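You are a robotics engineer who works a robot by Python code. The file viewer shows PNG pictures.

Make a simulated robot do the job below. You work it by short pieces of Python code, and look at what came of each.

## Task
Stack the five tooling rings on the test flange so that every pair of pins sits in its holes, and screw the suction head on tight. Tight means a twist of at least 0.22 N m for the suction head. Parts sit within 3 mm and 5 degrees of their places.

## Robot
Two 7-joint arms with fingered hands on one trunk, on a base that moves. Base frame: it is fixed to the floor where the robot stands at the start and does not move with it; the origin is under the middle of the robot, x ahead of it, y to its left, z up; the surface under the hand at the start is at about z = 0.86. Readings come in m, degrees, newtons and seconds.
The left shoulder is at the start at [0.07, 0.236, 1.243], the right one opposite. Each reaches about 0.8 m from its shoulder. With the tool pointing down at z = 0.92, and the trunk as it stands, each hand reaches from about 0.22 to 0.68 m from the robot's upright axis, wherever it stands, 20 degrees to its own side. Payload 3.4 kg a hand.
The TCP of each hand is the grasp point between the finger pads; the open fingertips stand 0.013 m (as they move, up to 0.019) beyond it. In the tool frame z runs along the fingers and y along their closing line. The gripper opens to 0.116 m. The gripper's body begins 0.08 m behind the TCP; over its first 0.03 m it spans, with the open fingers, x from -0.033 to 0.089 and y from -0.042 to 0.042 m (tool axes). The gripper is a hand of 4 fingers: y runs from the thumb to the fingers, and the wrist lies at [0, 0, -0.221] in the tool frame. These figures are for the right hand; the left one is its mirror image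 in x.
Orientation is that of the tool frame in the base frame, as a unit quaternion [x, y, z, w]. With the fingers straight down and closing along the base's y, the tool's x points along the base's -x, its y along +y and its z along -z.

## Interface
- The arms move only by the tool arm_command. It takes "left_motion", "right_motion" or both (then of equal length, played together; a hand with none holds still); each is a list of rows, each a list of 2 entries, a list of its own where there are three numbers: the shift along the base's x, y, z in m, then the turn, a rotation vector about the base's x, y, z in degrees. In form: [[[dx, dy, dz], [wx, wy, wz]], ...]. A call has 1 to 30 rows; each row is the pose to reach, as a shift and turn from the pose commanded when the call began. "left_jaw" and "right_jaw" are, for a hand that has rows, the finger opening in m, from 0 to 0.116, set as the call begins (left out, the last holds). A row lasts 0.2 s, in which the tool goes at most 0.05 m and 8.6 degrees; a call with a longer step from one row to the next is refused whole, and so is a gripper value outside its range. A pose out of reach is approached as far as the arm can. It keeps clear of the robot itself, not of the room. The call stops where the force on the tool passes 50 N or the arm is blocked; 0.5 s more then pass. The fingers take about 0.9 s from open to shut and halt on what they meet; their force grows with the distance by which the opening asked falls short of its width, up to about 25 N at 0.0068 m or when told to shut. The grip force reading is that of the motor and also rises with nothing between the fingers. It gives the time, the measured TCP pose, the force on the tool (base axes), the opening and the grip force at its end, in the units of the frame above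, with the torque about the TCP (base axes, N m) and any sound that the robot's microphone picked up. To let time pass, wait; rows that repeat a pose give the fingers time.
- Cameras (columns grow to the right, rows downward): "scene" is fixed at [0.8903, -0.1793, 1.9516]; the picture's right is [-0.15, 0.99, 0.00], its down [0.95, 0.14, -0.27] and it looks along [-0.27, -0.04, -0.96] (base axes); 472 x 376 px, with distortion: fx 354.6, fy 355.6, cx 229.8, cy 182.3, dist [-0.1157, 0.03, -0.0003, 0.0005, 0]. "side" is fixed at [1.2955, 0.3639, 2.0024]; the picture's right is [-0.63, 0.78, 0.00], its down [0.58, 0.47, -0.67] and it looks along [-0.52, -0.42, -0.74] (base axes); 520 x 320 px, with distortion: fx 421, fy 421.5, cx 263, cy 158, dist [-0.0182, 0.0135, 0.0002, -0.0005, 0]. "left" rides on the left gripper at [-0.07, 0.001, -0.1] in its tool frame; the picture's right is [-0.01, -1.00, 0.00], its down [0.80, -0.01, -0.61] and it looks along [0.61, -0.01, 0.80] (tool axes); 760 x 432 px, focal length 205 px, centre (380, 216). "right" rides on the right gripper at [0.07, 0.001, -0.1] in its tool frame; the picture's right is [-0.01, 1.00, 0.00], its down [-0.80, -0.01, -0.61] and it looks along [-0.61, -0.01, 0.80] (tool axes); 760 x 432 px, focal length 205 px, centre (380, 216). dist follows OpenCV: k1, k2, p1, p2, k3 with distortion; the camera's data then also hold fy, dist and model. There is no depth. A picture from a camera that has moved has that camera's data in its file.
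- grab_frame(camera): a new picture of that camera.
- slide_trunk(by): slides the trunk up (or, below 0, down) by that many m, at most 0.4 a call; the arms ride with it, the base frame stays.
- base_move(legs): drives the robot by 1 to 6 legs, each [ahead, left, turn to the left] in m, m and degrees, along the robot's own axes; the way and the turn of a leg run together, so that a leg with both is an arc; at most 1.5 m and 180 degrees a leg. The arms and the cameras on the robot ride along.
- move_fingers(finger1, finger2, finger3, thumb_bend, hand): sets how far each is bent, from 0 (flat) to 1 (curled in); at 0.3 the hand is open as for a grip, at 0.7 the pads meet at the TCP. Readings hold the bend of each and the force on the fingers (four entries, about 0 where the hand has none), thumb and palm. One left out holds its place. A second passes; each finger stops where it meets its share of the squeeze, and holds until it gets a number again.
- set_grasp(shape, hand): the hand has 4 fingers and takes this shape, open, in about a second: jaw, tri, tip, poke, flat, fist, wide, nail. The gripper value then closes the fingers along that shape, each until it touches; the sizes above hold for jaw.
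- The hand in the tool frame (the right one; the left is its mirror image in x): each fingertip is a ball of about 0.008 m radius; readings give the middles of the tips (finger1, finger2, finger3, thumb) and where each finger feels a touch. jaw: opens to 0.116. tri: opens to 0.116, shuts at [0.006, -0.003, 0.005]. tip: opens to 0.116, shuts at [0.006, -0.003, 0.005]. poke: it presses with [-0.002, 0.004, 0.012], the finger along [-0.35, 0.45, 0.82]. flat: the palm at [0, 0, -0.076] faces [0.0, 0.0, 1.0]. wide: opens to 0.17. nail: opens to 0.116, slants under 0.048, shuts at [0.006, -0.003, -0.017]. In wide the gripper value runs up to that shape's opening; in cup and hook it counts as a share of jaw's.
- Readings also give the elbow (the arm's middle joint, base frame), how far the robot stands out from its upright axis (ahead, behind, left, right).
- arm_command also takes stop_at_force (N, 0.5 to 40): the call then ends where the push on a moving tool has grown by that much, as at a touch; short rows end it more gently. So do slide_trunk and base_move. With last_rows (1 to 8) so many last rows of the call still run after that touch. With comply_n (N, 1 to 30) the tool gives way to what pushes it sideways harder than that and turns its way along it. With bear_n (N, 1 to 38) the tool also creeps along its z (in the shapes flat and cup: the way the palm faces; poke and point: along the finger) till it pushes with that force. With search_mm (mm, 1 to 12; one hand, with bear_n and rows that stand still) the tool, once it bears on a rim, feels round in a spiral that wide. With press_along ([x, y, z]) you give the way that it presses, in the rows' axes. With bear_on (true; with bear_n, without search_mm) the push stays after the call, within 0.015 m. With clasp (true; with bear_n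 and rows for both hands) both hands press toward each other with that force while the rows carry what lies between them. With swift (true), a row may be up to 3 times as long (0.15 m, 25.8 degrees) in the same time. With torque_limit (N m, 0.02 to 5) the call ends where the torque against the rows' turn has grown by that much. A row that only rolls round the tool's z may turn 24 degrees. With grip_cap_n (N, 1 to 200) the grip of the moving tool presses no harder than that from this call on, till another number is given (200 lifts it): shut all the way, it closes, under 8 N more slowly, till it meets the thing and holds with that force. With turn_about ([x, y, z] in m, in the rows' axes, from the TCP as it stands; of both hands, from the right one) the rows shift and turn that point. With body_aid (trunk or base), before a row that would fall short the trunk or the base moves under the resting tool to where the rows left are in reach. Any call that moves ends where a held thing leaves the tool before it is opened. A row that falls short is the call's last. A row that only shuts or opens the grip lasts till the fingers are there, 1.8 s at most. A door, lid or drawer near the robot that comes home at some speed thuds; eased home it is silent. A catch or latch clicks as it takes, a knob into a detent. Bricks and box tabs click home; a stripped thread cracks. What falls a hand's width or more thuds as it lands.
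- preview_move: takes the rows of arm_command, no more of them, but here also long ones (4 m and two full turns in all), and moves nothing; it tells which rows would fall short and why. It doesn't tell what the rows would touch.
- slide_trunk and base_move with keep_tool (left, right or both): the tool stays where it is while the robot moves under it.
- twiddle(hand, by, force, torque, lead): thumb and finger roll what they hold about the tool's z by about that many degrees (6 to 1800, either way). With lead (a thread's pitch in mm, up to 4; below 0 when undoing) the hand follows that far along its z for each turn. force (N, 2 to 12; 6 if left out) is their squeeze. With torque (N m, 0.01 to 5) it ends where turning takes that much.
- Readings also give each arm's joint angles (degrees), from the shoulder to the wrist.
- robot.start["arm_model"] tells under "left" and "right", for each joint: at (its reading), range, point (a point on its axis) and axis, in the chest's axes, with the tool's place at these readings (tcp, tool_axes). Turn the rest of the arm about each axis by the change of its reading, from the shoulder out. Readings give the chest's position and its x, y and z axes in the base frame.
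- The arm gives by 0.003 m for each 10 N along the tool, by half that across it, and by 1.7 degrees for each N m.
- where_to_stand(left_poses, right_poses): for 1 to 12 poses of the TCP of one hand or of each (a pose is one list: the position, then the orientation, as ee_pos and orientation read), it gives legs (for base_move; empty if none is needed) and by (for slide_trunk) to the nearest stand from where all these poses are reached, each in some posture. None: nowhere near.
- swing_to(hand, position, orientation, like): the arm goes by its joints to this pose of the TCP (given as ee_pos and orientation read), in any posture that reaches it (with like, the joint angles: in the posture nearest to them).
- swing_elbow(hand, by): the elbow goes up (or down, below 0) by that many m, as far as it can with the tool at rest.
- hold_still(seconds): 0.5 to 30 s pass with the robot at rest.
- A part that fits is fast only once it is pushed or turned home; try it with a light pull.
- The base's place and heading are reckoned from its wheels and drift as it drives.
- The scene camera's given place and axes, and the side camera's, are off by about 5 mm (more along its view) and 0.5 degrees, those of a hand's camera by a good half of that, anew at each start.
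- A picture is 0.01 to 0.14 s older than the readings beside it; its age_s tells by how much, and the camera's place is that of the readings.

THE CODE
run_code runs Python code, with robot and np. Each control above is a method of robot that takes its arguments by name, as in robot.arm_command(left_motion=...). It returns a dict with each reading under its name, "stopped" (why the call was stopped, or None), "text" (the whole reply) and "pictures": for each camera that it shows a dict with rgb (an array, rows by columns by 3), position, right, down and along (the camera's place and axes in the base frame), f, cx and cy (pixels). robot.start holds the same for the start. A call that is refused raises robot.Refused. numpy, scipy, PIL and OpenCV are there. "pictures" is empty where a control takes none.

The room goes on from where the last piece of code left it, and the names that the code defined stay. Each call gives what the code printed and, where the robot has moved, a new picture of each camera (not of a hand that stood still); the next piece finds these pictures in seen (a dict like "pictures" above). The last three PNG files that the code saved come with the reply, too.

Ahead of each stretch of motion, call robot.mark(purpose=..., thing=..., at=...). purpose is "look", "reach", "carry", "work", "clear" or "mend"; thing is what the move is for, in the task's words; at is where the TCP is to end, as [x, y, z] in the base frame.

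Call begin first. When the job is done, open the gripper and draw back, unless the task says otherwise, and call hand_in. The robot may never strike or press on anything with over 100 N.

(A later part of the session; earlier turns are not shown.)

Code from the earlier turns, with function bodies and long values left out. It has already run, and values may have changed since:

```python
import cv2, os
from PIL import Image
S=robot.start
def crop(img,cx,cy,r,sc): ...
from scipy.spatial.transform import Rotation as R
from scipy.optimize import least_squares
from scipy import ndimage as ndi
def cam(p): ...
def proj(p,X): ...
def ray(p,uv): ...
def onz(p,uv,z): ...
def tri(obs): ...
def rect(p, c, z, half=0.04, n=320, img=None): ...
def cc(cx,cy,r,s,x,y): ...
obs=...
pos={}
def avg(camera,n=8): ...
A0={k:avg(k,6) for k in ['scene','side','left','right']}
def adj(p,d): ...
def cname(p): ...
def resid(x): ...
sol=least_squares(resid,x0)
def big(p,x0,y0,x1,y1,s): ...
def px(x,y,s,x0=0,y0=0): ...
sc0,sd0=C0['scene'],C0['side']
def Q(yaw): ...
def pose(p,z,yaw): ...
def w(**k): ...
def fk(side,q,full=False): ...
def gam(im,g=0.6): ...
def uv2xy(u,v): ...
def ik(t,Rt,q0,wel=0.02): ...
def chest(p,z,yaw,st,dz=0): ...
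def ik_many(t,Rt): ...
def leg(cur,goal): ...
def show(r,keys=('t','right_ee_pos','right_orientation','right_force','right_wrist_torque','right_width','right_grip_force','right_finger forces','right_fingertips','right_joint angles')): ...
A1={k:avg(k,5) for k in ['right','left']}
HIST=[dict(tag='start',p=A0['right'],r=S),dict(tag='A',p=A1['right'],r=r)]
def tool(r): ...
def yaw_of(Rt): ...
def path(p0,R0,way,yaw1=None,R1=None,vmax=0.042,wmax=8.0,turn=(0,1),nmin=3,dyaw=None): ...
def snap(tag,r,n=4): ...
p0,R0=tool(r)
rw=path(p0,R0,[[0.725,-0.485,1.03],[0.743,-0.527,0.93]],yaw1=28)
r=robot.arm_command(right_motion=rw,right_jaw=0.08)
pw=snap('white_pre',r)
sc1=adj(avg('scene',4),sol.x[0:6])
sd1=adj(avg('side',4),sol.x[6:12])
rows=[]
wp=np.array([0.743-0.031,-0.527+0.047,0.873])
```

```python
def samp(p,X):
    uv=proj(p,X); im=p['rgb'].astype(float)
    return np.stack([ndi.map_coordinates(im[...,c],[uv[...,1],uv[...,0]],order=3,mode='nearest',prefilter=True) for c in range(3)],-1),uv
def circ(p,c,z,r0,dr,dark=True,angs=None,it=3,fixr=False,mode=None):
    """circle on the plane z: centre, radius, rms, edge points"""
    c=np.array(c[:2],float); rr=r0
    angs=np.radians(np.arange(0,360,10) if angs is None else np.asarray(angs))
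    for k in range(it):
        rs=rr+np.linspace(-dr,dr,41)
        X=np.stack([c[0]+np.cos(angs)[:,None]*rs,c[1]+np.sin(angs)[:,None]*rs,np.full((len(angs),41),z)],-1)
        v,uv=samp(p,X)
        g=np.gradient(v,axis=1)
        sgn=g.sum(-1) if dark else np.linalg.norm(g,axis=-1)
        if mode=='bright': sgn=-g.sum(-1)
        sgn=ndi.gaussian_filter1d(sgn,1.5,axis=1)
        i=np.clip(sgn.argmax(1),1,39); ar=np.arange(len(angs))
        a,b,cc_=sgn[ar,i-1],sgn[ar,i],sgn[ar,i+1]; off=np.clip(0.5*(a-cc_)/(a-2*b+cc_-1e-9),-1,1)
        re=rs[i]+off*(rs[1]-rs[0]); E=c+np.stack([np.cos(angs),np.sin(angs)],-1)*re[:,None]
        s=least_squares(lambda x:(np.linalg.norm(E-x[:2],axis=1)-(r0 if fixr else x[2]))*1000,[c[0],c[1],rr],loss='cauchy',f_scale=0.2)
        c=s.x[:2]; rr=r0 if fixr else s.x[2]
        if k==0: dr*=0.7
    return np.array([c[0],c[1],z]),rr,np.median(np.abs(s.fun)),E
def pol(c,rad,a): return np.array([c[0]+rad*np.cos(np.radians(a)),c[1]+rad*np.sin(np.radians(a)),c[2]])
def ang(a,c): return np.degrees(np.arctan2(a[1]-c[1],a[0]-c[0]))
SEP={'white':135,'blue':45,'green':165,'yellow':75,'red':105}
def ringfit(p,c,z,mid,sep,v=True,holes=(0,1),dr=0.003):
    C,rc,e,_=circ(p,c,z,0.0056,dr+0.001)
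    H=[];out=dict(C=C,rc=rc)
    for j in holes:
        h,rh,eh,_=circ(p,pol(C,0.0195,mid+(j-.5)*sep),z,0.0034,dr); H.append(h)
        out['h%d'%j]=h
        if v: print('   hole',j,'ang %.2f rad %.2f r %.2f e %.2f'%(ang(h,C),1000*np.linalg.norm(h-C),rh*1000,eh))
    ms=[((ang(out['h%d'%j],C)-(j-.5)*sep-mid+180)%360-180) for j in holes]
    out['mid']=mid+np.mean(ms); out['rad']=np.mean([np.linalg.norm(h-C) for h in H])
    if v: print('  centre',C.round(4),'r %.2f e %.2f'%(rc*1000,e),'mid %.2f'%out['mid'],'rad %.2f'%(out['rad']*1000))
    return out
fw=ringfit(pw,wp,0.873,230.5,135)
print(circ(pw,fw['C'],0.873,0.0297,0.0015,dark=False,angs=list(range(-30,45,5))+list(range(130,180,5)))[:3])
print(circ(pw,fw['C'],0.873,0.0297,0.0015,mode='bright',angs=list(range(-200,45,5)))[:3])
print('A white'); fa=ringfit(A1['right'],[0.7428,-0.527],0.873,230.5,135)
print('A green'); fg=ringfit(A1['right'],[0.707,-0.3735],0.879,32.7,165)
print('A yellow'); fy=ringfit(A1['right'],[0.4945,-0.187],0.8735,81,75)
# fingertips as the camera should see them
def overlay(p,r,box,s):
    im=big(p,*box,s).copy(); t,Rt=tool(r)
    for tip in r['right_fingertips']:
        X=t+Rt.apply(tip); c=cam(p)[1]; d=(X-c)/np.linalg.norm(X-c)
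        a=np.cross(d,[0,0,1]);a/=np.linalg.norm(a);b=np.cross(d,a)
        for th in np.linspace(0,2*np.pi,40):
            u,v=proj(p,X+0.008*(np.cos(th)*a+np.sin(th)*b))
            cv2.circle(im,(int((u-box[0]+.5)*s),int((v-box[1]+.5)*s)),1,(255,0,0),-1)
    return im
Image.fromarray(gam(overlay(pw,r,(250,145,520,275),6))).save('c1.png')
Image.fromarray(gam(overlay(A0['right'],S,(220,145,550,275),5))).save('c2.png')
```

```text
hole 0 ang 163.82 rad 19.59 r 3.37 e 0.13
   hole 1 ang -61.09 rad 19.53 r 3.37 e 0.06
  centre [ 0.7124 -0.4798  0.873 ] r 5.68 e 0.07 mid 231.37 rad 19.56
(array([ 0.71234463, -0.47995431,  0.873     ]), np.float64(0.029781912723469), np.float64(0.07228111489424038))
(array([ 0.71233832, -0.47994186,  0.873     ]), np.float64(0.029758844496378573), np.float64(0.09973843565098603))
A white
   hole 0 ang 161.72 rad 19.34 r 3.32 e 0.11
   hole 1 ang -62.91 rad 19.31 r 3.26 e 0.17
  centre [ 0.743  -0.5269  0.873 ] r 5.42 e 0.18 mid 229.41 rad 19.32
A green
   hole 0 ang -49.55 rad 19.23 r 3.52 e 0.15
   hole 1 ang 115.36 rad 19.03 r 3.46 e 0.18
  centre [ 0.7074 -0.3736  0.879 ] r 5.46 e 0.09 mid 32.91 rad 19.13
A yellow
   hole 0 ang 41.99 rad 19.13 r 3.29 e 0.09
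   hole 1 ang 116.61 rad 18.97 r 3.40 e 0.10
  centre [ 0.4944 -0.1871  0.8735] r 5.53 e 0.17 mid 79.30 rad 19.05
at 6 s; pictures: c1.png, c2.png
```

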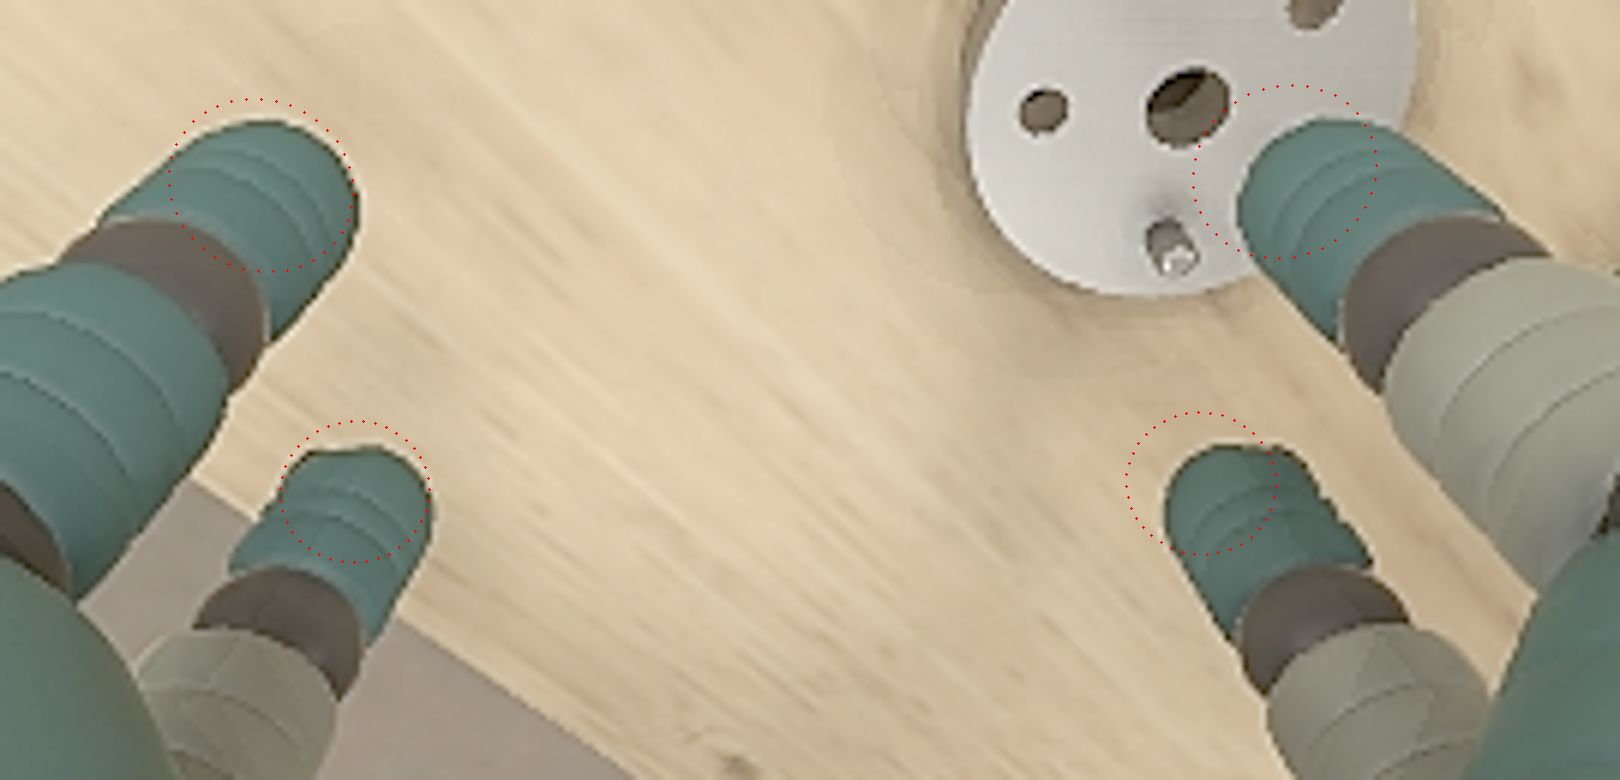

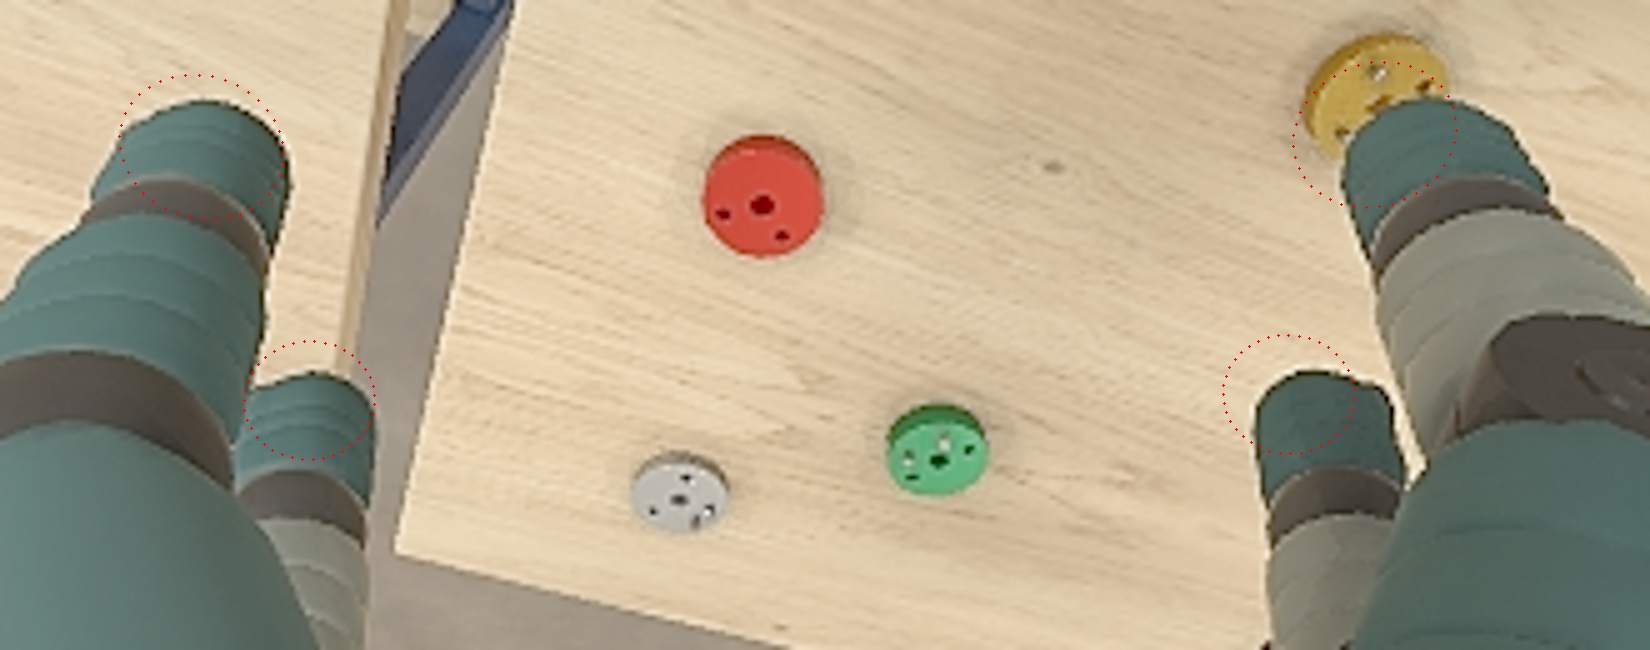

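```python
print(r['pictures']['right']['position'],pw['position'],r['pictures']['right']['along'],pw['along'])
def camtool(h):
    t,Rt=tool(h['r']); Rm,c=cam(h['p']); return Rt.inv().apply(c-t),Rm@Rt.as_matrix()
cs=[camtool(h) for h in HIST]
MC=np.mean([c[0] for c in (cs[0],cs[2])],0); MR=R.from_matrix([c[1] for c in cs]).mean().as_matrix()
def mount(d):
    return dict(position=MC+d[:3],**dict(zip(['right','down','along'],MR@R.from_rotvec(d[3:6]).as_matrix().T)),f=205.2,cx=379.5,cy=215.5)
def tip_edges(p,r,d,spans):
    m=mount(d); out=[]
    im=p['rgb'].astype(float); tl=(im[...,0]-0.5*(im[...,1]+im[...,2]))+0.25*im.sum(-1)/3
    for i,tip in enumerate(r['right_fingertips']):
        tip=np.array(tip); u0=proj(m,tip); rad=0.0085*205/np.linalg.norm(tip-m['position'])
        for a in spans(tip):
            e=np.array([np.cos(np.radians(a))*(-1 if tip[1]>0 else 1),-np.sin(np.radians(a))])
            rs=np.linspace(rad-5,rad+5,51); U=u0+rs[:,None]*e
            v=ndi.map_coordinates(tl,[U[:,1],U[:,0]],order=3); g=ndi.gaussian_filter1d(np.gradient(v),2)
            out.append((tip,U[g.argmax()]))
    return out
d0=np.array([0.0,-0.002,0.003,0,0,0.])
def tipres(E,d,rad):
    m=mount(d); Rm,c=cam(m); res=[]
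    for tip,u in E:
        v=np.array([(u[0]-m['cx'])/m['f'],(u[1]-m['cy'])/m['f'],1])@Rm; v/=np.linalg.norm(v)
        res.append(np.linalg.norm(np.cross(tip-c,v))-rad)
    return np.array(res)
for it in range(2):
    E=tip_edges(pw,r,d0,lambda t:range(-10,85,8))+tip_edges(A1['right'],HIST[1]['r'],d0,lambda t:range(0,95,8))
    s=least_squares(lambda x:np.r_[tipres(E,x[:6],x[6])/0.0004,x[:3]/0.003,x[3:6]/np.radians(0.35)],np.r_[d0,0.008],loss='soft_l1',x_scale=0.001)
    d0=s.x[:6]; print((s.x[:3]*1000).round(2),np.degrees(s.x[3:6]).round(2),s.x[6]*1000,np.std(tipres(E,d0,s.x[6]))*1000)
print('mount',mount(d0))
im=big(pw,250,145,520,275,6).copy(); m=mount(d0)
for tip,u in E[:48]: cv2.circle(im,(int((u[0]-250+.5)*6),int((u[1]-145+.5)*6)),2,(255,255,0),-1)
for X in np.array(r['right_fingertips']):
    dd=(X-m['position']);dd/=np.linalg.norm(dd);a=np.cross(dd,[0,0,1]);a/=np.linalg.norm(a);b=np.cross(dd,a)
    for th in np.linspace(0,2*np.pi,40):
        u,v=proj(m,X+s.x[6]*(np.cos(th)*a+np.sin(th)*b)); cv2.circle(im,(int((u-250+.5)*6),int((v-145+.5)*6)),1,(255,0,0),-1)
Image.fromarray(gam(im)).save('c1.png')
Image.fromarray(np.hstack([rect(pw,pos['green'],0.879,0.04,500),cv2.resize(big(pw,570,300,670,432,5),(379,500))])).save('c2.png')
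```

```text
Traceback (most recent call last):
  File "code15", line 2, in <module>
    print(r['pictures']['right']['position'],pw['position'],r['pictures']['right']['along'],pw['along'])
          ~~~~~~~~~~~~~^^^^^^^^^
KeyError: 'right'
at 6 s; pictures: none, as the robot has not moved
```

```python
print(seen['right']['position'],pw['position'],seen['right']['along'],pw['along'])
def camtool(h):
    t,Rt=tool(h['r']); Rm,c=cam(h['p']); return Rt.inv().apply(c-t),Rm@Rt.as_matrix()
cs=[camtool(h) for h in HIST]
MC=np.mean([c[0] for c in (cs[0],cs[2])],0); MR=R.from_matrix([c[1] for c in cs]).mean().as_matrix()
def mount(d):
    return dict(position=MC+d[:3],**dict(zip(['right','down','along'],MR@R.from_rotvec(d[3:6]).as_matrix().T)),f=205.2,cx=379.5,cy=215.5)
def tip_edges(p,r,d,spans):
    m=mount(d); out=[]
    im=p['rgb'].astype(float); tl=(im[...,0]-0.5*(im[...,1]+im[...,2]))+0.25*im.sum(-1)/3
    for i,tip in enumerate(r['right_fingertips']):
        tip=np.array(tip); u0=proj(m,tip); rad=0.0085*205/np.linalg.norm(tip-m['position'])
        for a in spans(tip):
            e=np.array([np.cos(np.radians(a))*(-1 if tip[1]>0 else 1),-np.sin(np.radians(a))])
            rs=np.linspace(rad-5,rad+5,51); U=u0+rs[:,None]*e
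            v=ndi.map_coordinates(tl,[U[:,1],U[:,0]],order=3); g=ndi.gaussian_filter1d(np.gradient(v),2)
            out.append((tip,U[g.argmax()]))
    return out
d0=np.array([0.0,-0.002,0.003,0,0,0.])
def tipres(E,d,rad):
    m=mount(d); Rm,c=cam(m); res=[]
    for tip,u in E:
        v=np.array([(u[0]-m['cx'])/m['f'],(u[1]-m['cy'])/m['f'],1])@Rm; v/=np.linalg.norm(v)
        res.append(np.linalg.norm(np.cross(tip-c,v))-rad)
    return np.array(res)
for it in range(2):
    E=tip_edges(pw,r,d0,lambda t:range(-10,85,8))+tip_edges(A1['right'],HIST[1]['r'],d0,lambda t:range(0,95,8))
    s=least_squares(lambda x:np.r_[tipres(E,x[:6],x[6])/0.0004,x[:3]/0.003,x[3:6]/np.radians(0.35)],np.r_[d0,0.008],loss='soft_l1',x_scale=0.001)
    d0=s.x[:6]; print((s.x[:3]*1000).round(2),np.degrees(s.x[3:6]).round(2),s.x[6]*1000,np.std(tipres(E,d0,s.x[6]))*1000)
print('mount',mount(d0))
im=big(pw,250,145,520,275,6).copy(); m=mount(d0)
for tip,u in E[:48]: cv2.circle(im,(int((u[0]-250+.5)*6),int((u[1]-145+.5)*6)),2,(255,255,0),-1)
for X in np.array(r['right_fingertips']):
    dd=(X-m['position']);dd/=np.linalg.norm(dd);a=np.cross(dd,[0,0,1]);a/=np.linalg.norm(a);b=np.cross(dd,a)
    for th in np.linspace(0,2*np.pi,40):
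        u,v=proj(m,X+s.x[6]*(np.cos(th)*a+np.sin(th)*b)); cv2.circle(im,(int((u-250+.5)*6),int((v-145+.5)*6)),1,(255,0,0),-1)
Image.fromarray(gam(im)).save('c1.png')
Image.fromarray(np.hstack([rect(pw,pos['green'],0.879,0.04,500),cv2.resize(big(pw,570,300,670,432,5),(379,500))])).save('c2.png')
```

```text
[ 0.6779 -0.5597  1.0321] [ 0.6779 -0.5597  1.0321] [ 0.5412  0.2817 -0.7924] [ 0.5412  0.2817 -0.7924]
[ 0.85 -4.96  6.16] [-0.49 -0.17 -0.71] 7.7780720491109445 0.29197856437556136
[ 0.66 -4.74  5.39] [-0.42  0.01 -0.66] 7.5226486167393825 0.28890585419493603
mount {'position': array([ 0.07080289, -0.00286411, -0.09631073]), 'right': array([ 6.85906331e-04,  9.99976558e-01, -6.81267282e-03]), 'down': array([-0.79498023, -0.00358754, -0.60662473]), 'along': array([-0.60663495,  0.00583203,  0.79495914]), 'f': 205.2, 'cx': 379.5, 'cy': 215.5}
at 6 s; pictures: c1.png, c2.png
```

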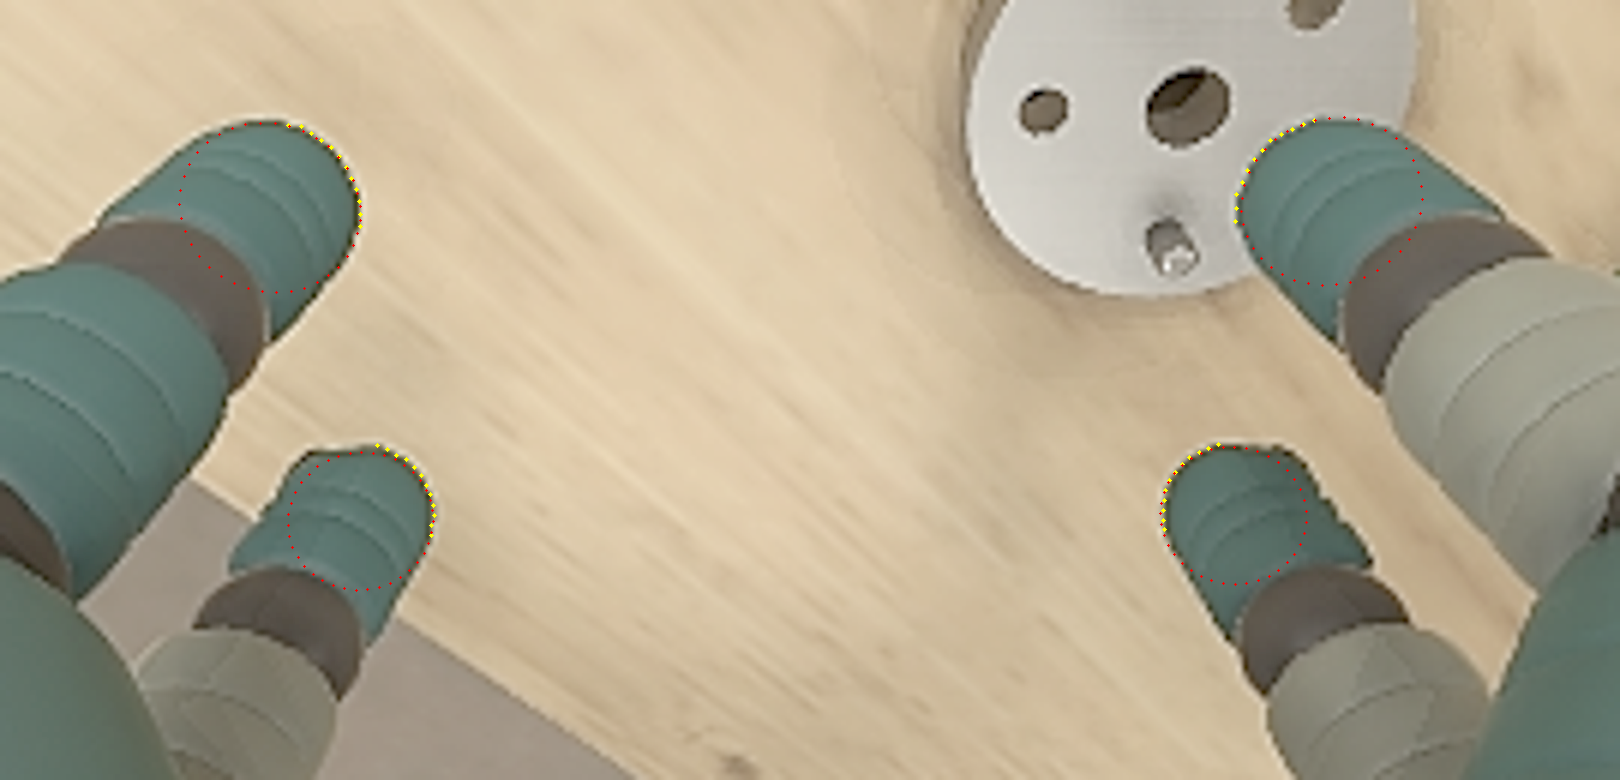

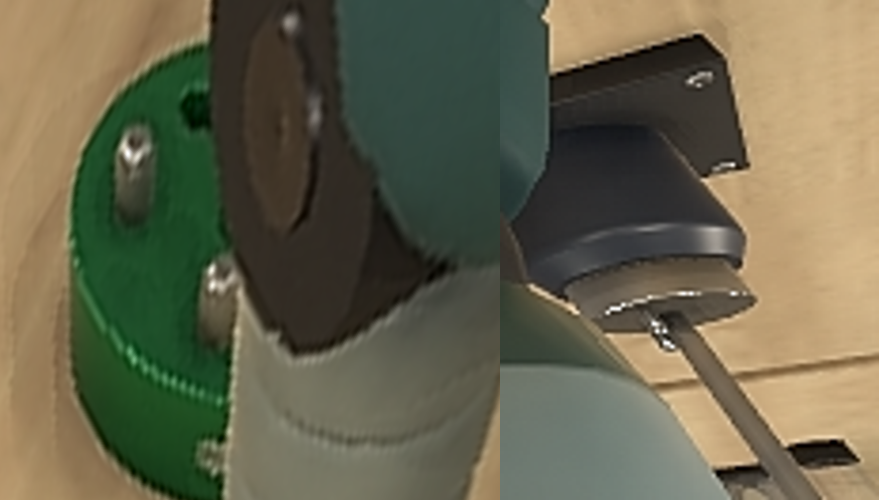

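```python
# ---- general adjustment -------------------------------------------------
PAR={};PRI={}
def addp(k,v,s=None):
    if k not in PAR: PAR[k]=np.array(v,float); PRI[k]=None if s is None else (np.array(v,float),np.array(s,float))
dg=np.pi/180
for k,s_ in [('right',.6),('left',.6),('scene',1),('side',1)]: addp('m_'+k,np.zeros(6),[.005*s_]*3+[.5*dg*s_]*3)
PAR['m_right']=d0.copy(); PAR['m_scene']=sol.x[0:6].copy(); PAR['m_side']=sol.x[6:12].copy()
addp('D_A',np.zeros(3),[.01,.01,1*dg]); addp('rad',[0.019],[0.001]); addp('tipr',[0.0078],[0.0005])
PICS={}
def addpic(name,camera,p,r=None,stand=None):
    e=dict(camera=camera,p=p,r=r,stand=stand)
    if camera=='right':
        Rm,c=cam(p); Rt=Rm.T@MR; t=c-Rt@MC     # tool pose as the camera's data give it
        e['t'],e['R']=t,Rt
    if camera in('right','left'): addp('n_'+name,np.zeros(6),[.0004]*3+[.07*dg]*3)
    PICS[name]=e
def drift(st,P=PAR):
    if st is None: return np.eye(3),np.zeros(3)
    d=P['D_'+st]; Rz=R.from_rotvec([0,0,d[2]]).as_matrix(); c=np.array([0.1,0,0])
    return Rz,np.array([d[0],d[1],0])+c-Rz@c
def toW(X,st): A,b=drift(st); return np.asarray(X)@A.T+b
def toS(X,st): A,b=drift(st); return (np.asarray(X)-b)@A
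def toolW(name,P=PAR):
    e=PICS[name]; n=P['n_'+name]; A,b=drift(e['stand'],P)
    return A@(e['t']+n[:3])+b, A@R.from_rotvec(n[3:]).as_matrix()@e['R']
def getcam(name,P=PAR):
    e=PICS[name]; p=e['p']; k=e['camera']
    if k in('scene','side'): return adj(p,P['m_'+k])
    q=dict(p); q['cx']=379.5;q['cy']=215.5
    if k=='right':
        t,Rt=toolW(name,P); d=P['m_right']
        Rm=MR@R.from_rotvec(d[3:]).as_matrix().T@Rt.T; c=t+Rt@(MC+d[:3])
    else:
        Rm,c=cam(p); d=P['m_left']; n=P['n_'+name]; A,b=drift(e['stand'],P)
        c=A@(c+Rm.T@d[:3]+n[:3])+b; Rm=R.from_rotvec(d[3:]).as_matrix()@Rm@R.from_rotvec(n[3:]).as_matrix().T@A.T
    q['position']=c; q['right'],q['down'],q['along']=Rm; return q
OBS=[]   # (pic, function of the parameters giving a point, uv, sigma)
def f_c(k): return lambda P:P[k][:3]
def f_h(k,da): return lambda P:P[k][:3]+P['rad'][0]*np.array([np.cos(P[k][3]+da*dg),np.sin(P[k][3]+da*dg),0])
def see_ring(name,k,sep,holes=(0,1),sig=0.15,v=False,dr=0.003,init=None):
    q=getcam(name); x=PAR[k] if init is None else init
    f=ringfit(q,x[:3],x[2],x[3]/dg,sep,v=v,holes=holes,dr=dr)
    OBS[:]=[o for o in OBS if not(o[0]==name and o[4]==k)]
    OBS.append((name,f_c(k),proj(q,f['C']),sig,k))
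    for j in holes: OBS.append((name,f_h(k,(j-.5)*sep),proj(q,f['h%d'%j]),sig*1.3,k))
    return f
def see_pt(name,k,uv,sig=0.4): OBS.append((name,f_c(k),np.array(uv,float),sig,k))
EXTRA=[lambda P:tipres(E,P['m_right'],P['tipr'][0])/0.0009]
def solve(v=True,keys=None):
    ks=list(PAR) if keys is None else keys; sz=np.cumsum([0]+[len(PAR[k]) for k in ks])
    def un(x):
        P=dict(PAR); P.update({k:x[sz[i]:sz[i+1]] for i,k in enumerate(ks)}); return P
    def f(x):
        P=un(x); cs={n:getcam(n,P) for n in set(o[0] for o in OBS)}
        r_=[(proj(cs[o[0]],o[1](P))-o[2])/o[3] for o in OBS]+[g(P) for g in EXTRA]+[(P[k]-PRI[k][0])/PRI[k][1] for k in ks if PRI[k] is not None]
        return np.concatenate(r_)
    s=least_squares(f,np.concatenate([PAR[k] for k in ks]),x_scale=0.001,loss='soft_l1',f_scale=2,max_nfev=15)
    PAR.update({k:a.copy() for k,a in un(s.x).items()})
    global SD
    sd_=np.sqrt(np.diag(np.linalg.pinv(s.jac.T@s.jac))); SD={k:sd_[sz[i]:sz[i+1]] for i,k in enumerate(ks)}
    rr=s.fun[:2*len(OBS)].reshape(-1,2)
    if v:
        print('rms',rr.std().round(2),'worst',[(OBS[i][0],OBS[i][4],rr[i].round(1).tolist()) for i in np.argsort(-np.abs(rr).max(1))[:4]])
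def rep(*ks):
    for k in ks:
        x=PAR[k]; n=3 if len(x)>=4 or k[:2]!='D_' else 2
        print(k,(x[:n]*1000).round(1),(x[n:]/dg).round(2),'+-',(SD[k][:n]*1000).round(1) if k in SD else '',(SD[k][n:]/dg).round(2) if k in SD else '')
MID={'white':229.5,'green':32.9,'yellow':79.5,'blue':62.5,'red':-24}
for n in MID: addp(n,np.r_[pos[n],MID[n]*dg])
addp('white2',[0.7124,-0.481,0.873,231.4*dg])
EXTRA.append(lambda P:(P['white'][2:3]-P['white2'][2:3])/0.0001)
for k in A0: addpic('S'+k,k,A0[k],S)
addpic('Aright','right',A1['right'],HIST[1]['r'],'A'); addpic('Aleft','left',A1['left'],None,'A'); addpic('wpre','right',pw,r,'A')
addpic('sc1','scene',avg('scene',4)); addpic('sd1','side',avg('side',4))
for k,i in [('head',0),('flange',0)]: addp(k,pos[k])
for k in ['head','flange']:
    for p,uv in obs[k]: see_pt('S'+cname(p),k,uv,0.4)
addp('stud',[0.863,-0.041,1.016])
see_pt('Sscene','stud',px(1168-750,376,10,243,237),0.6); see_pt('Sside','stud',px(343,155,10,210,225),0.6); see_pt('Aright','stud',px(456,738,9,360,195),0.6)
for j,(a,b,c) in enumerate([((1029,113),(434,178),(475,131)),((1369,305),(632,489),(647,380)),((1186,659),(268,684),None),((836,456),(85,353),(138,303))]):
    X,_=tri([(sc0,px(a[0]-750,a[1],10,243,237)),(sd0,px(b[0],b[1],10,210,225))]); addp('bolt%d'%j,X)
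    see_pt('Sscene','bolt%d'%j,px(a[0]-750,a[1],10,243,237),0.35); see_pt('Sside','bolt%d'%j,px(b[0],b[1],10,210,225),0.35)
    if c: see_pt('Aright','bolt%d'%j,px(c[0],c[1],9,360,195),0.35)
for n in MID:
    for p,uv in obs[n]: see_pt('S'+cname(p),n,uv,0.25)
solve()
for it in range(2):
    for n in MID:
        for pic in ['Sscene','Sside']: see_ring(pic,n,SEP[n],sig=0.15)
    for n in ['white','green','red']: see_ring('Sright',n,SEP[n],sig=0.15)
    for n in ['blue','yellow','red']: see_ring('Sleft',n,SEP[n],sig=0.15)
    for n in ['white','green','yellow']: see_ring('Aright',n,SEP[n],sig=0.15)
    if it: 
        for n in ['white','green','blue']: see_ring('Aleft',n,SEP[n],sig=0.2,holes=(1,))
    else:
        for n,xy in [('white',(142,360-280)),('green',(422-280,373-280)),('blue',(1262-1120,404-280))]:
            see_pt('Aleft',n,proj(A1['left'],[pos[n][0]+(xy[0]-140)/3500,pos[n][1]-(xy[1]-140)/3500,pos[n][2]]),0.3)
    see_ring('wpre','white2',135,sig=0.15); see_ring('sd1','white2',135,sig=0.15)
    solve()
rep('m_right','m_left','m_scene','m_side','D_A','rad','tipr','white','white2','green','red','yellow','blue','head','flange','stud')
print('white in this stand',toS(PAR['white2'][:3],'A'))
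```

```text
code17:61: RuntimeWarning: invalid value encountered in sqrt
  sd_=np.sqrt(np.diag(np.linalg.pinv(s.jac.T@s.jac))); SD={k:sd_[sz[i]:sz[i+1]] for i,k in enumerate(ks)}
rms 0.32 worst [('Sscene', 'stud', [1.7, -0.1]), ('Sside', 'stud', [-0.7, -0.4]), ('Sside', 'head', [0.7, 0.0]), ('Sscene', 'bolt0', [-0.3, -0.6])]
rms 1.2 worst [('wpre', 'white2', [10.6, 0.4]), ('sd1', 'white2', [4.6, 1.3]), ('sd1', 'white2', [3.9, 3.5]), ('wpre', 'white2', [-3.9, -2.7])]
rms 0.57 worst [('wpre', 'white2', [-2.8, 0.8]), ('Sright', 'green', [-1.7, -0.4]), ('Sright', 'green', [1.6, -0.7]), ('Sscene', 'stud', [1.6, -0.1])]
m_right [ 0.2 -4.5  5.3] [-0.38  0.21 -0.57] +- [0.4 0.4 0.8] [0.13 0.11 0.13]
m_left [4.3 5.6 0.4] [ 0.13 -0.01 -0.35] +- [1.7 2.1 1.6] [0.21 0.11 0.16]
m_scene [-0.4 -3.  -1.3] [ 0.05 -0.39  0.25] +- [3.7 3.3 2.1] [0.18 0.2  0.14]
m_side [-12.6 -10.2 -10.1] [ 0.4   0.08 -0.34] +- [4.3 3.7 3.8] [0.16 0.2  0.15]
D_A [-3.5 -2.2] [0.13] +- [1.1 1.4] [0.08]
rad [18.8] [] +- [0.1] []
tipr [7.6] [] +- [0.3] []
white [ 737.9 -521.2  877.2] [230.64] +- [1.5 1.3 1.2] [0.5]
white2 [ 707.2 -480.5  877.2] [232.47] +- [1.4 1.3 1.2] [0.44]
green [ 701.8 -372.1  882.5] [33.67] +- [1.4 1.3 1.2] [0.56]
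red [ 538.3 -467.7  882.8] [-24.2] +- [1.2 1.  1.4] [0.54]
yellow [ 490.6 -192.   878.8] [80.41] +- [1.3 1.1 1.6] [0.6]
blue [580.4 187.9 886.1] [62.22] +- [2.  1.8 1.8] [0.66]
head [ 328.5 -277.2  912.6] [] +- [1.1 1.1 2. ] []
flange [857.8 -42.4 934.6] [] +- [2.1 2.  3.1] []
stud [ 856.9  -44.2 1024.6] [] +- [2.1 2.  1.9] []
white in this stand [ 0.70961489 -0.4797225   0.87719082]
at 6 s; pictures: none, as the robot has not moved
```

```python
def cur(name=None):
    """present tool pose in this stand's frame: mean of reading and camera data"""
    t,Rt=tool(r); e=PICS[name] if name else None
    if e is None: return t,Rt
    return (t+e['t'])/2, R.concatenate([Rt,R.from_matrix(e['R'])]).mean()
def shot(name,stand,n=3):
    p=avg('right',n); addpic(name,'right',p,r,stand); t,Rt=tool(r); e=PICS[name]
    print(name,'cam-vs-reading mm',((e['t']-t)*1000).round(1),'deg',np.degrees((R.from_matrix(e['R'])*Rt.inv()).as_rotvec()).round(2),'yaw',round(yaw_of(Rt),2),'tilt',np.degrees(Rt.apply([0,0,1])[:2]).round(2))
    return p
robot.mark(purpose='reach',thing='white tooling ring',at=[0.7096,-0.4797,0.880])
p0,R0=cur('wpre')
rw=path(p0,R0,[[0.714,-0.486,0.917],[0.7096,-0.4797,0.893]],yaw1=29,vmax=0.025)
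print(np.round([a[0] for a in rw],4))
r=robot.arm_command(right_motion=rw); show(r)
shot('w2','A')
f=see_ring('w2','white2',135,v=True); solve(); rep('m_right','rad','white2'); print('white here',toS(PAR['white2'][:3],'A'))
t,Rt=toolW('w2'); print('ring in tool',(Rt.T@(PAR['white2'][:3]-t)*1000).round(1))
```

```text
[[-0.0042  0.0065 -0.0002]
 [-0.0134  0.0209 -0.0024]
 [-0.0223  0.0346 -0.0077]
 [-0.0291  0.0447 -0.0193]
 [-0.0311  0.0475 -0.0317]
 [-0.0316  0.0481 -0.0376]]
stopped: None
  t 7.7
  right_ee_pos [0.7087, -0.4783, 0.8939]
  right_orientation [-0.248, 0.969, -0.001, -0.003]
  right_force [0.8, -0.4, -0.4]
  right_wrist_torque [0.01, 0.02, 0.0]
  right_width 0.0804
  right_grip_force 0.0
  right_finger forces [0.0, 0.0, 0.0, 0.0, 0.0, 0.0]
  right_fingertips [[0.0189, 0.048, 0.005], [-0.0191, 0.0476, 0.005], [-0.0193, -0.0479, 0.0049], [0.019, -0.0479, 0.0041]]
  right_joint angles [13.7, 97.4, -48.0, 74.0, -71.7, 60.0, 71.5]
w2 cam-vs-reading mm [-0.4 -1.7 -1.2] deg [ 0.09 -0.02  0.12] yaw 28.71 tilt [-0.3 -0.2]
   hole 0 ang 165.23 rad 19.01 r 3.40 e 0.89
   hole 1 ang -54.51 rad 21.40 r 5.37 e 0.91
  centre [-47.4832  56.9649   0.8772] r 74982.96 e 1.94 mid 235.36 rad 20.20
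rms 714.15 worst [('w2', 'white2', [1731.3, 6144.6]), ('w2', 'white2', [97.8, 5680.5]), ('w2', 'white2', [1132.6, 4606.7]), ('wpre', 'white2', [-222.4, -34.7])]
m_right [ 1.5  6.8 17.5] [ 4.34 -2.86 -0.68] +- [0.9 1.1 2.1] [0.45 0.56 0.29]
rad [18.3] [] +- [0.3] []
white2 [ 750.5 -555.2  929.6] [230.94] +- [66.4 98.   9.1] [9.83]
white here [ 0.78655188 -0.56569284  0.92962881]
ring in tool [-226.  -424.8 -294.7]
at 8 s; pictures: scene, right, side
```

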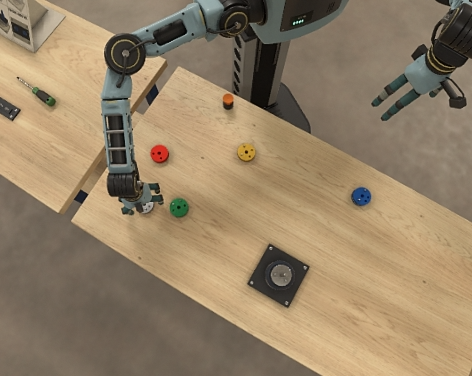

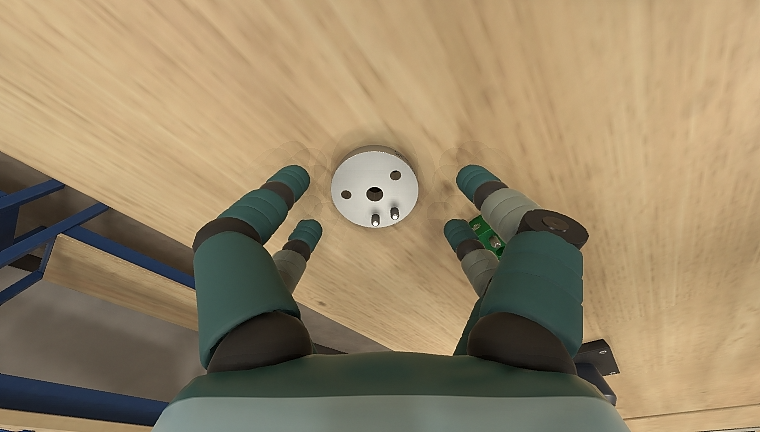

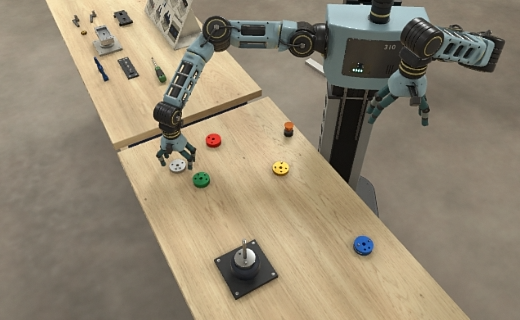

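```python
OBS[:]=[o for o in OBS if o[0]!='w2']
for k in PAR:
    if PRI[k] is not None: PAR[k]=PRI[k][0].copy()
PAR['m_right']=d0.copy()
for n in MID: PAR[n]=np.r_[pos[n],MID[n]*dg]
PAR['white2']=np.array([0.7072,-0.4805,0.877,232.4*dg])
for k in ['head','flange']: PAR[k]=pos[k].copy()
PAR['stud']=np.array([0.857,-0.044,1.0246])
for j,b in enumerate([(0.788,-0.072),(0.830,0.0365),(0.941,-0.007),(0.897,-0.1165)]): PAR['bolt%d'%j]=np.array([*b,0.872])
solve();solve()
def coarse(q,x,sep,span=0.012):
    n=200;half=0.05;im=rect(q,x[:2],x[2],half,n).astype(np.float32).sum(-1)/3; s=n/(2*half)
    def disc(rm): 
        g=np.arange(-20,21);d=np.hypot(g[:,None],g[None,:])/s;k=(d<rm*0.85).astype(np.float32);o=((d>rm*1.15)&(d<rm*1.15+0.002)).astype(np.float32)
        return o/o.sum()-k/k.sum()
    L=np.log(im+8);a=cv2.filter2D(L,-1,disc(0.0055));b=cv2.filter2D(L,-1,disc(0.0033));best=None;w=int(span*s)
    for dm in np.arange(-12,12.1,2):
        sc=a[100-w:100+w,100-w:100+w].copy()
        for j in(0,1):
            an=x[3]+(dm+(j-.5)*sep)*dg;dx=int(round(0.019*s*np.cos(an)));dy=-int(round(0.019*s*np.sin(an)))
            sc+=0.6*b[100-w+dy:100+w+dy,100-w+dx:100+w+dx]
        i,j=np.unravel_index(sc.argmax(),sc.shape)
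        if best is None or sc.max()>best[0]: best=(sc.max(),x[0]+(j-w+.5)/s,x[1]-(i-w+.5)/s,x[3]+dm*dg)
    return np.array([best[1],best[2],x[2],best[3]])
def look(name,k,sep,holes=(0,1),sig=0.15,v=True,span=0.012):
    x=coarse(getcam(name),PAR[k],sep,span)
    if v: print(name,k,'coarse shift mm',((x-PAR[k])[:2]*1000).round(1),round((x-PAR[k])[3]/dg,1))
    return see_ring(name,k,sep,holes=holes,sig=sig,v=v,dr=0.002,init=x)
for k in PAR:
    if k[:2]=='n_': PRI[k]=(np.zeros(6),np.array([.0007]*3+[.1*dg]*3))
look('wpre','white2',135); look('w2','white2',135); solve()
rep('m_right','rad','white2','D_A','n_wpre','n_w2'); print('white here',toS(PAR['white2'][:3],'A'))
t,Rt=toolW('w2'); print('ring in tool',(Rt.T@(PAR['white2'][:3]-t)*1000).round(1))
Image.fromarray(np.hstack([rect(getcam(n),PAR['white2'],PAR['white2'][2],0.04,600) for n in ['wpre','w2']])).save('c1.png')
```

```text
rms 1.47 worst [('sd1', 'white2', [6.8, -0.6]), ('Sside', 'stud', [-1.2, -5.4]), ('Sright', 'blue', [-5.3, -1.0]), ('sd1', 'white2', [4.9, 0.0])]
rms 0.57 worst [('wpre', 'white2', [-2.8, 0.8]), ('Sright', 'green', [-1.7, -0.4]), ('Sright', 'green', [1.6, -0.7]), ('Sscene', 'stud', [1.6, -0.1])]
wpre white2 coarse shift mm [ 1.2 -8.2] 0.0
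   hole 0 ang 164.41 rad 18.45 r 3.17 e 0.12
   hole 1 ang -60.56 rad 18.41 r 3.17 e 0.06
  centre [ 0.7086 -0.4886  0.8772] r 5.36 e 0.06 mid 231.92 rad 18.43
w2 white2 coarse shift mm [-1.8 -6.2] 2.0
   hole 0 ang 164.68 rad 18.06 r 3.24 e 0.04
   hole 1 ang -60.30 rad 18.07 r 3.20 e 0.05
  centre [ 0.706  -0.4869  0.8772] r 5.30 e 0.04 mid 232.19 rad 18.07
rms 0.51 worst [('Sright', 'green', [2.0, -0.7]), ('Sscene', 'stud', [1.6, -0.2]), ('Sscene', 'yellow', [-0.1, -1.3]), ('Sside', 'green', [1.3, 0.8])]
m_right [ 0.5 -4.2  4.2] [-0.27  0.28 -0.54] +- [0.4 0.4 0.8] [0.13 0.13 0.13]
rad [18.8] [] +- [0.1] []
white2 [ 707.3 -483.3  875.3] [232.41] +- [1.6 1.3 1.3] [0.31]
D_A [-4.4 -0.1] [0.15] +- [1.3 1.6] [0.1]
n_wpre [-0.6  0.9  0.3] [0.   0.   0.02] +- [0.5 0.6 0.6] [0.1 0.1 0.1]
n_w2 [0.2 0.3 1.3] [-0.01 -0.01  0.01] +- [0.5 0.5 0.8] [0.1 0.1 0.1]
white here [ 0.71039225 -0.48480922  0.87533458]
ring in tool [ 0.6 -5.4 18.7]
at 8 s; pictures: c1.png
```

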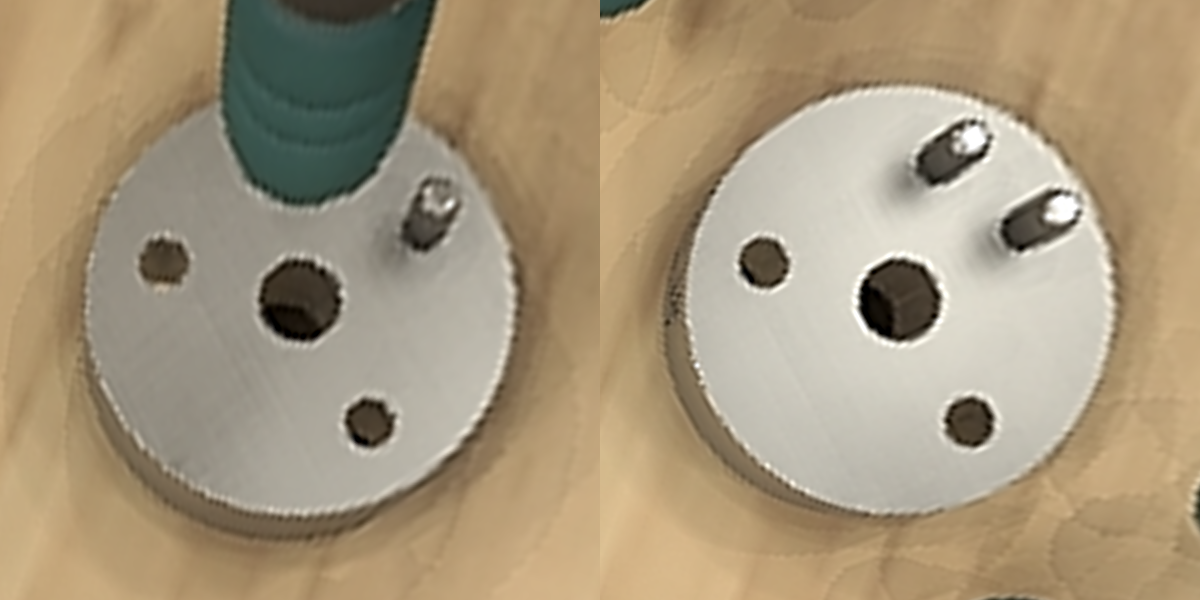

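```python
def down_rows(dxy,fast,total,step=0.001):
    zs=[]; z=0
    while z<fast-1e-6:
        z=min(fast,z+0.005); zs.append(z)
    while z<total-1e-6:
        z+=step; zs.append(z)
    k=max(1,min(2,len(zs)))
    return [[[float(dxy[0]*min(1,(i+1)/k)),float(dxy[1]*min(1,(i+1)/k)),-float(z)],[0,0,0]] for i,z in enumerate(zs)]
t,Rt=toolW('w2'); dW=PAR['white2'][:3]-t; dS=dW@drift('A')[0]; print(dS)
robot.mark(purpose='reach',thing='white tooling ring',at=[0.7104,-0.4848,0.877])
r=robot.arm_command(right_motion=down_rows(dS[:2],0.013,0.024),stop_at_force=2.5,right_jaw=0.072); print(r['text'])
shot('w3','A'); look('w3','white2',135); solve(); t,Rt=toolW('w3'); print('ring in tool',(Rt.T@(PAR['white2'][:3]-t)*1000).round(1))
```

```text
[ 0.00198167 -0.00509159 -0.01866005]
t: 10.9
left_ee_pos: [0.4671, 0.1393, 1.2878]
left_orientation: [-0.302, 0.953, 0.001, -0.001]
left_force: [-0.1, -0.2, 0.0]
left_wrist_torque: [-0.01, 0.01, 0.02]
left_width: 0.1157
left_grip_force: 0.0
left_shape: jaw
left_bend: [0.3, 0.3, 0.3, 0.3]
left_finger forces: [0.0, 0.1, 0.0, 0.0, 0.0, 0.1]
left_fingertips: [[-0.0196, 0.0663, 0.0048], [0.0187, 0.0666, 0.0046], [0.0186, -0.066, 0.0051], [-0.0191, -0.0658, 0.0051]]
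left_joint angles: [117.6, 2.5, -79.1, 55.5, -72.4, 114.6, -30.4]
left_elbow: [0.2027, 0.2283, 1.3761]
right_ee_pos: [0.7125, -0.4836, 0.8727]
right_orientation: [-0.248, 0.969, 0.0, -0.002]
right_force: [0.5, -0.3, 1.0]
right_wrist_torque: [0.0, -0.02, -0.02]
right_width: 0.0726
right_grip_force: 0.0
right_shape: jaw
right_bend: [0.45, 0.45, 0.45, 0.45]
right_finger forces: [0.1, 0.5, 0.3, 0.0, 0.0, 0.0]
right_fingertips: [[0.0189, 0.0444, 0.0046], [-0.0193, 0.0443, 0.005], [-0.019, -0.0443, 0.0054], [0.0191, -0.0441, 0.005]]
right_touch: [-, [-0.0208, 0.0492, 0.0126], [-0.0221, -0.0483, 0.0126], -]
right_joint angles: [13.2, 93.7, -47.6, 70.3, -73.3, 59.4, 70.2]
right_elbow: [0.4444, -0.4976, 1.241]
right joints allow a turn about the tool's z of: [100.0, -240.0]
trunk travel left (down, up): [-0.75, 0.19]
robot x, y, heading: [0.0769, -0.1295, 35.0]
stands out: [0.571, 0.263, 0.291, 0.725]
chest position: [0.0799, -0.1307, 1.2434]
chest axes: [[0.8184, 0.5746, -0.0022], [-0.5746, 0.8184, 0.0021], [0.003, -0.0004, 1.0]]
stopped in row 13 (right hand): the force on the tool changed by as much as was asked; the commanded pose now lies on the row's line, as far along as the tool got
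w3 cam-vs-reading mm [-1.2 -1.   0.7] deg [-0.02 -0.01  0.06] yaw 28.71 tilt [-0.22 -0.06]
w3 white2 coarse shift mm [-0.8 -0.7] 0.0
   hole 0 ang 164.81 rad 18.64 r 3.34 e 0.05
   hole 1 ang -60.36 rad 18.67 r 3.37 e 0.07
  centre [ 0.7069 -0.4839  0.8753] r 5.48 e 0.04 mid 232.22 rad 18.65
rms 0.46 worst [('Sright', 'green', [1.7, -0.6]), ('Sscene', 'stud', [1.6, -0.1]), ('Sright', 'green', [-1.5, -0.3]), ('Sscene', 'red', [-0.3, 1.3])]
ring in tool [-0.5 -0.   1.6]
at 11 s; pictures: scene, right, side
```

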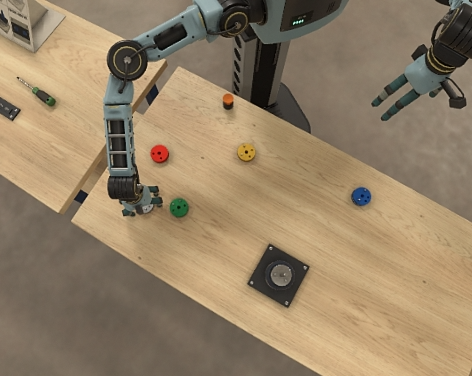

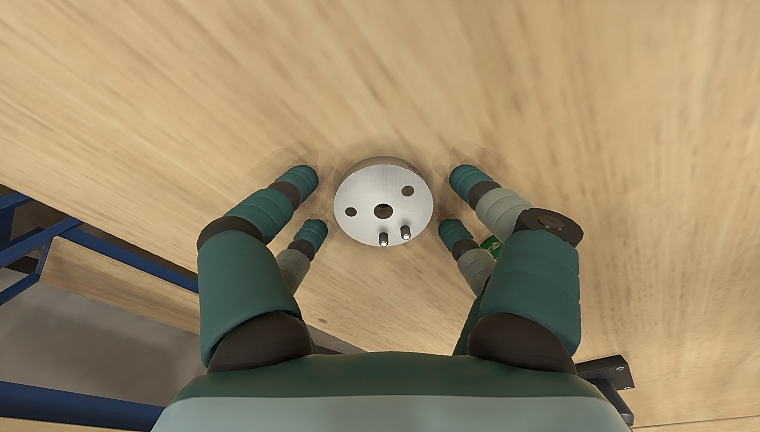

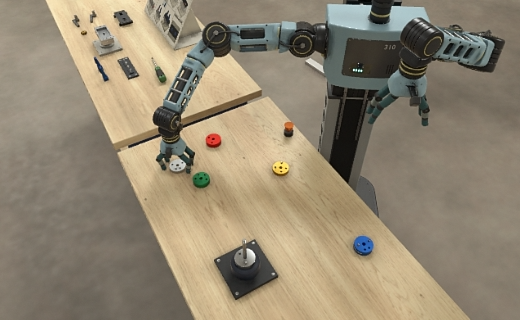

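```python
r=robot.arm_command(right_motion=[[[0,0,0.0006],[0,0,0]]]*2,right_jaw=0.0,grip_cap_n=16); show(r); print(r.get('right_touch'))
shot('w4','A')
def inhand(name,sep,mid_guess,z0=0.002,v=True,holes=(0,1)):
    """ring pose in the tool frame, seen as (x,y)->(-x,y), z up; the scale gives its depth"""
    m=mount(PAR['m_right']); m['rgb']=PICS[name]['p']['rgb']; F=np.diag([-1.,1,-1])
    q=dict(m); q['position']=F@m['position']
    for k in('right','down','along'): q[k]=F@m[k]
    x=coarse(q,np.array([0,0,-z0,mid_guess*dg]),sep,0.008)
    f=ringfit(q,x[:3],x[2],x[3]/dg,sep,v=v,dr=0.002,holes=holes)
    c=q['position']; C=c+(f['C']-c)*PAR['rad'][0]/f['rad']
    if v: print('  in hand (fwd,left,up) mm',(C*1000).round(2),'mid %.2f'%f['mid'])
    return C,f['mid'],q
Cw,mw,q=inhand('w4',135,232.3-28.7)
tips=np.array(r['right_fingertips']); print('tips mean',tips.mean(0))
Image.fromarray(rect(q,[0,0],Cw[2],0.045,720)).save('c1.png')
```

```text
stopped: None
  t 12.3
  right_ee_pos [0.7115, -0.4818, 0.8746]
  right_orientation [-0.248, 0.969, -0.001, -0.003]
  right_force [-0.8, -0.4, 2.8]
  right_wrist_torque [-0.02, 0.03, 0.0]
  right_width 0.0409
  right_grip_force 2.4
  right_finger forces [2.6, 1.4, 1.0, 0.1, 3.1, 0.0]
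  right_fingertips [[0.0195, 0.0302, 0.0044], [-0.0188, 0.0328, 0.0051], [-0.0187, -0.0301, 0.0049], [0.019, -0.0282, 0.0056]]
  right_joint angles [13.1, 93.8, -47.6, 70.5, -73.4, 59.5, 70.3]
[[0.0174, 0.0275, 0.0093], [-0.0172, 0.0279, 0.0069], [-0.0163, -0.0258, 0.0054], [0.0158, -0.0264, 0.009]]
w4 cam-vs-reading mm [ 0.1 -3.  -1.5] deg [ 0.06 -0.02  0.04] yaw 28.71 tilt [-0.3 -0.2]
   hole 0 ang 134.28 rad 19.06 r 3.39 e 0.03
   hole 1 ang -91.37 rad 19.03 r 3.44 e 0.07
  centre [ 0.0015  0.001  -0.002 ] r 5.60 e 0.05 mid 201.45 rad 19.05
  in hand (fwd,left,up) mm [ 1.65  1.04 -2.24] mid 201.45
tips mean [0.00025  0.001175 0.005   ]
at 12 s; pictures: scene, right, side, c1.png
```

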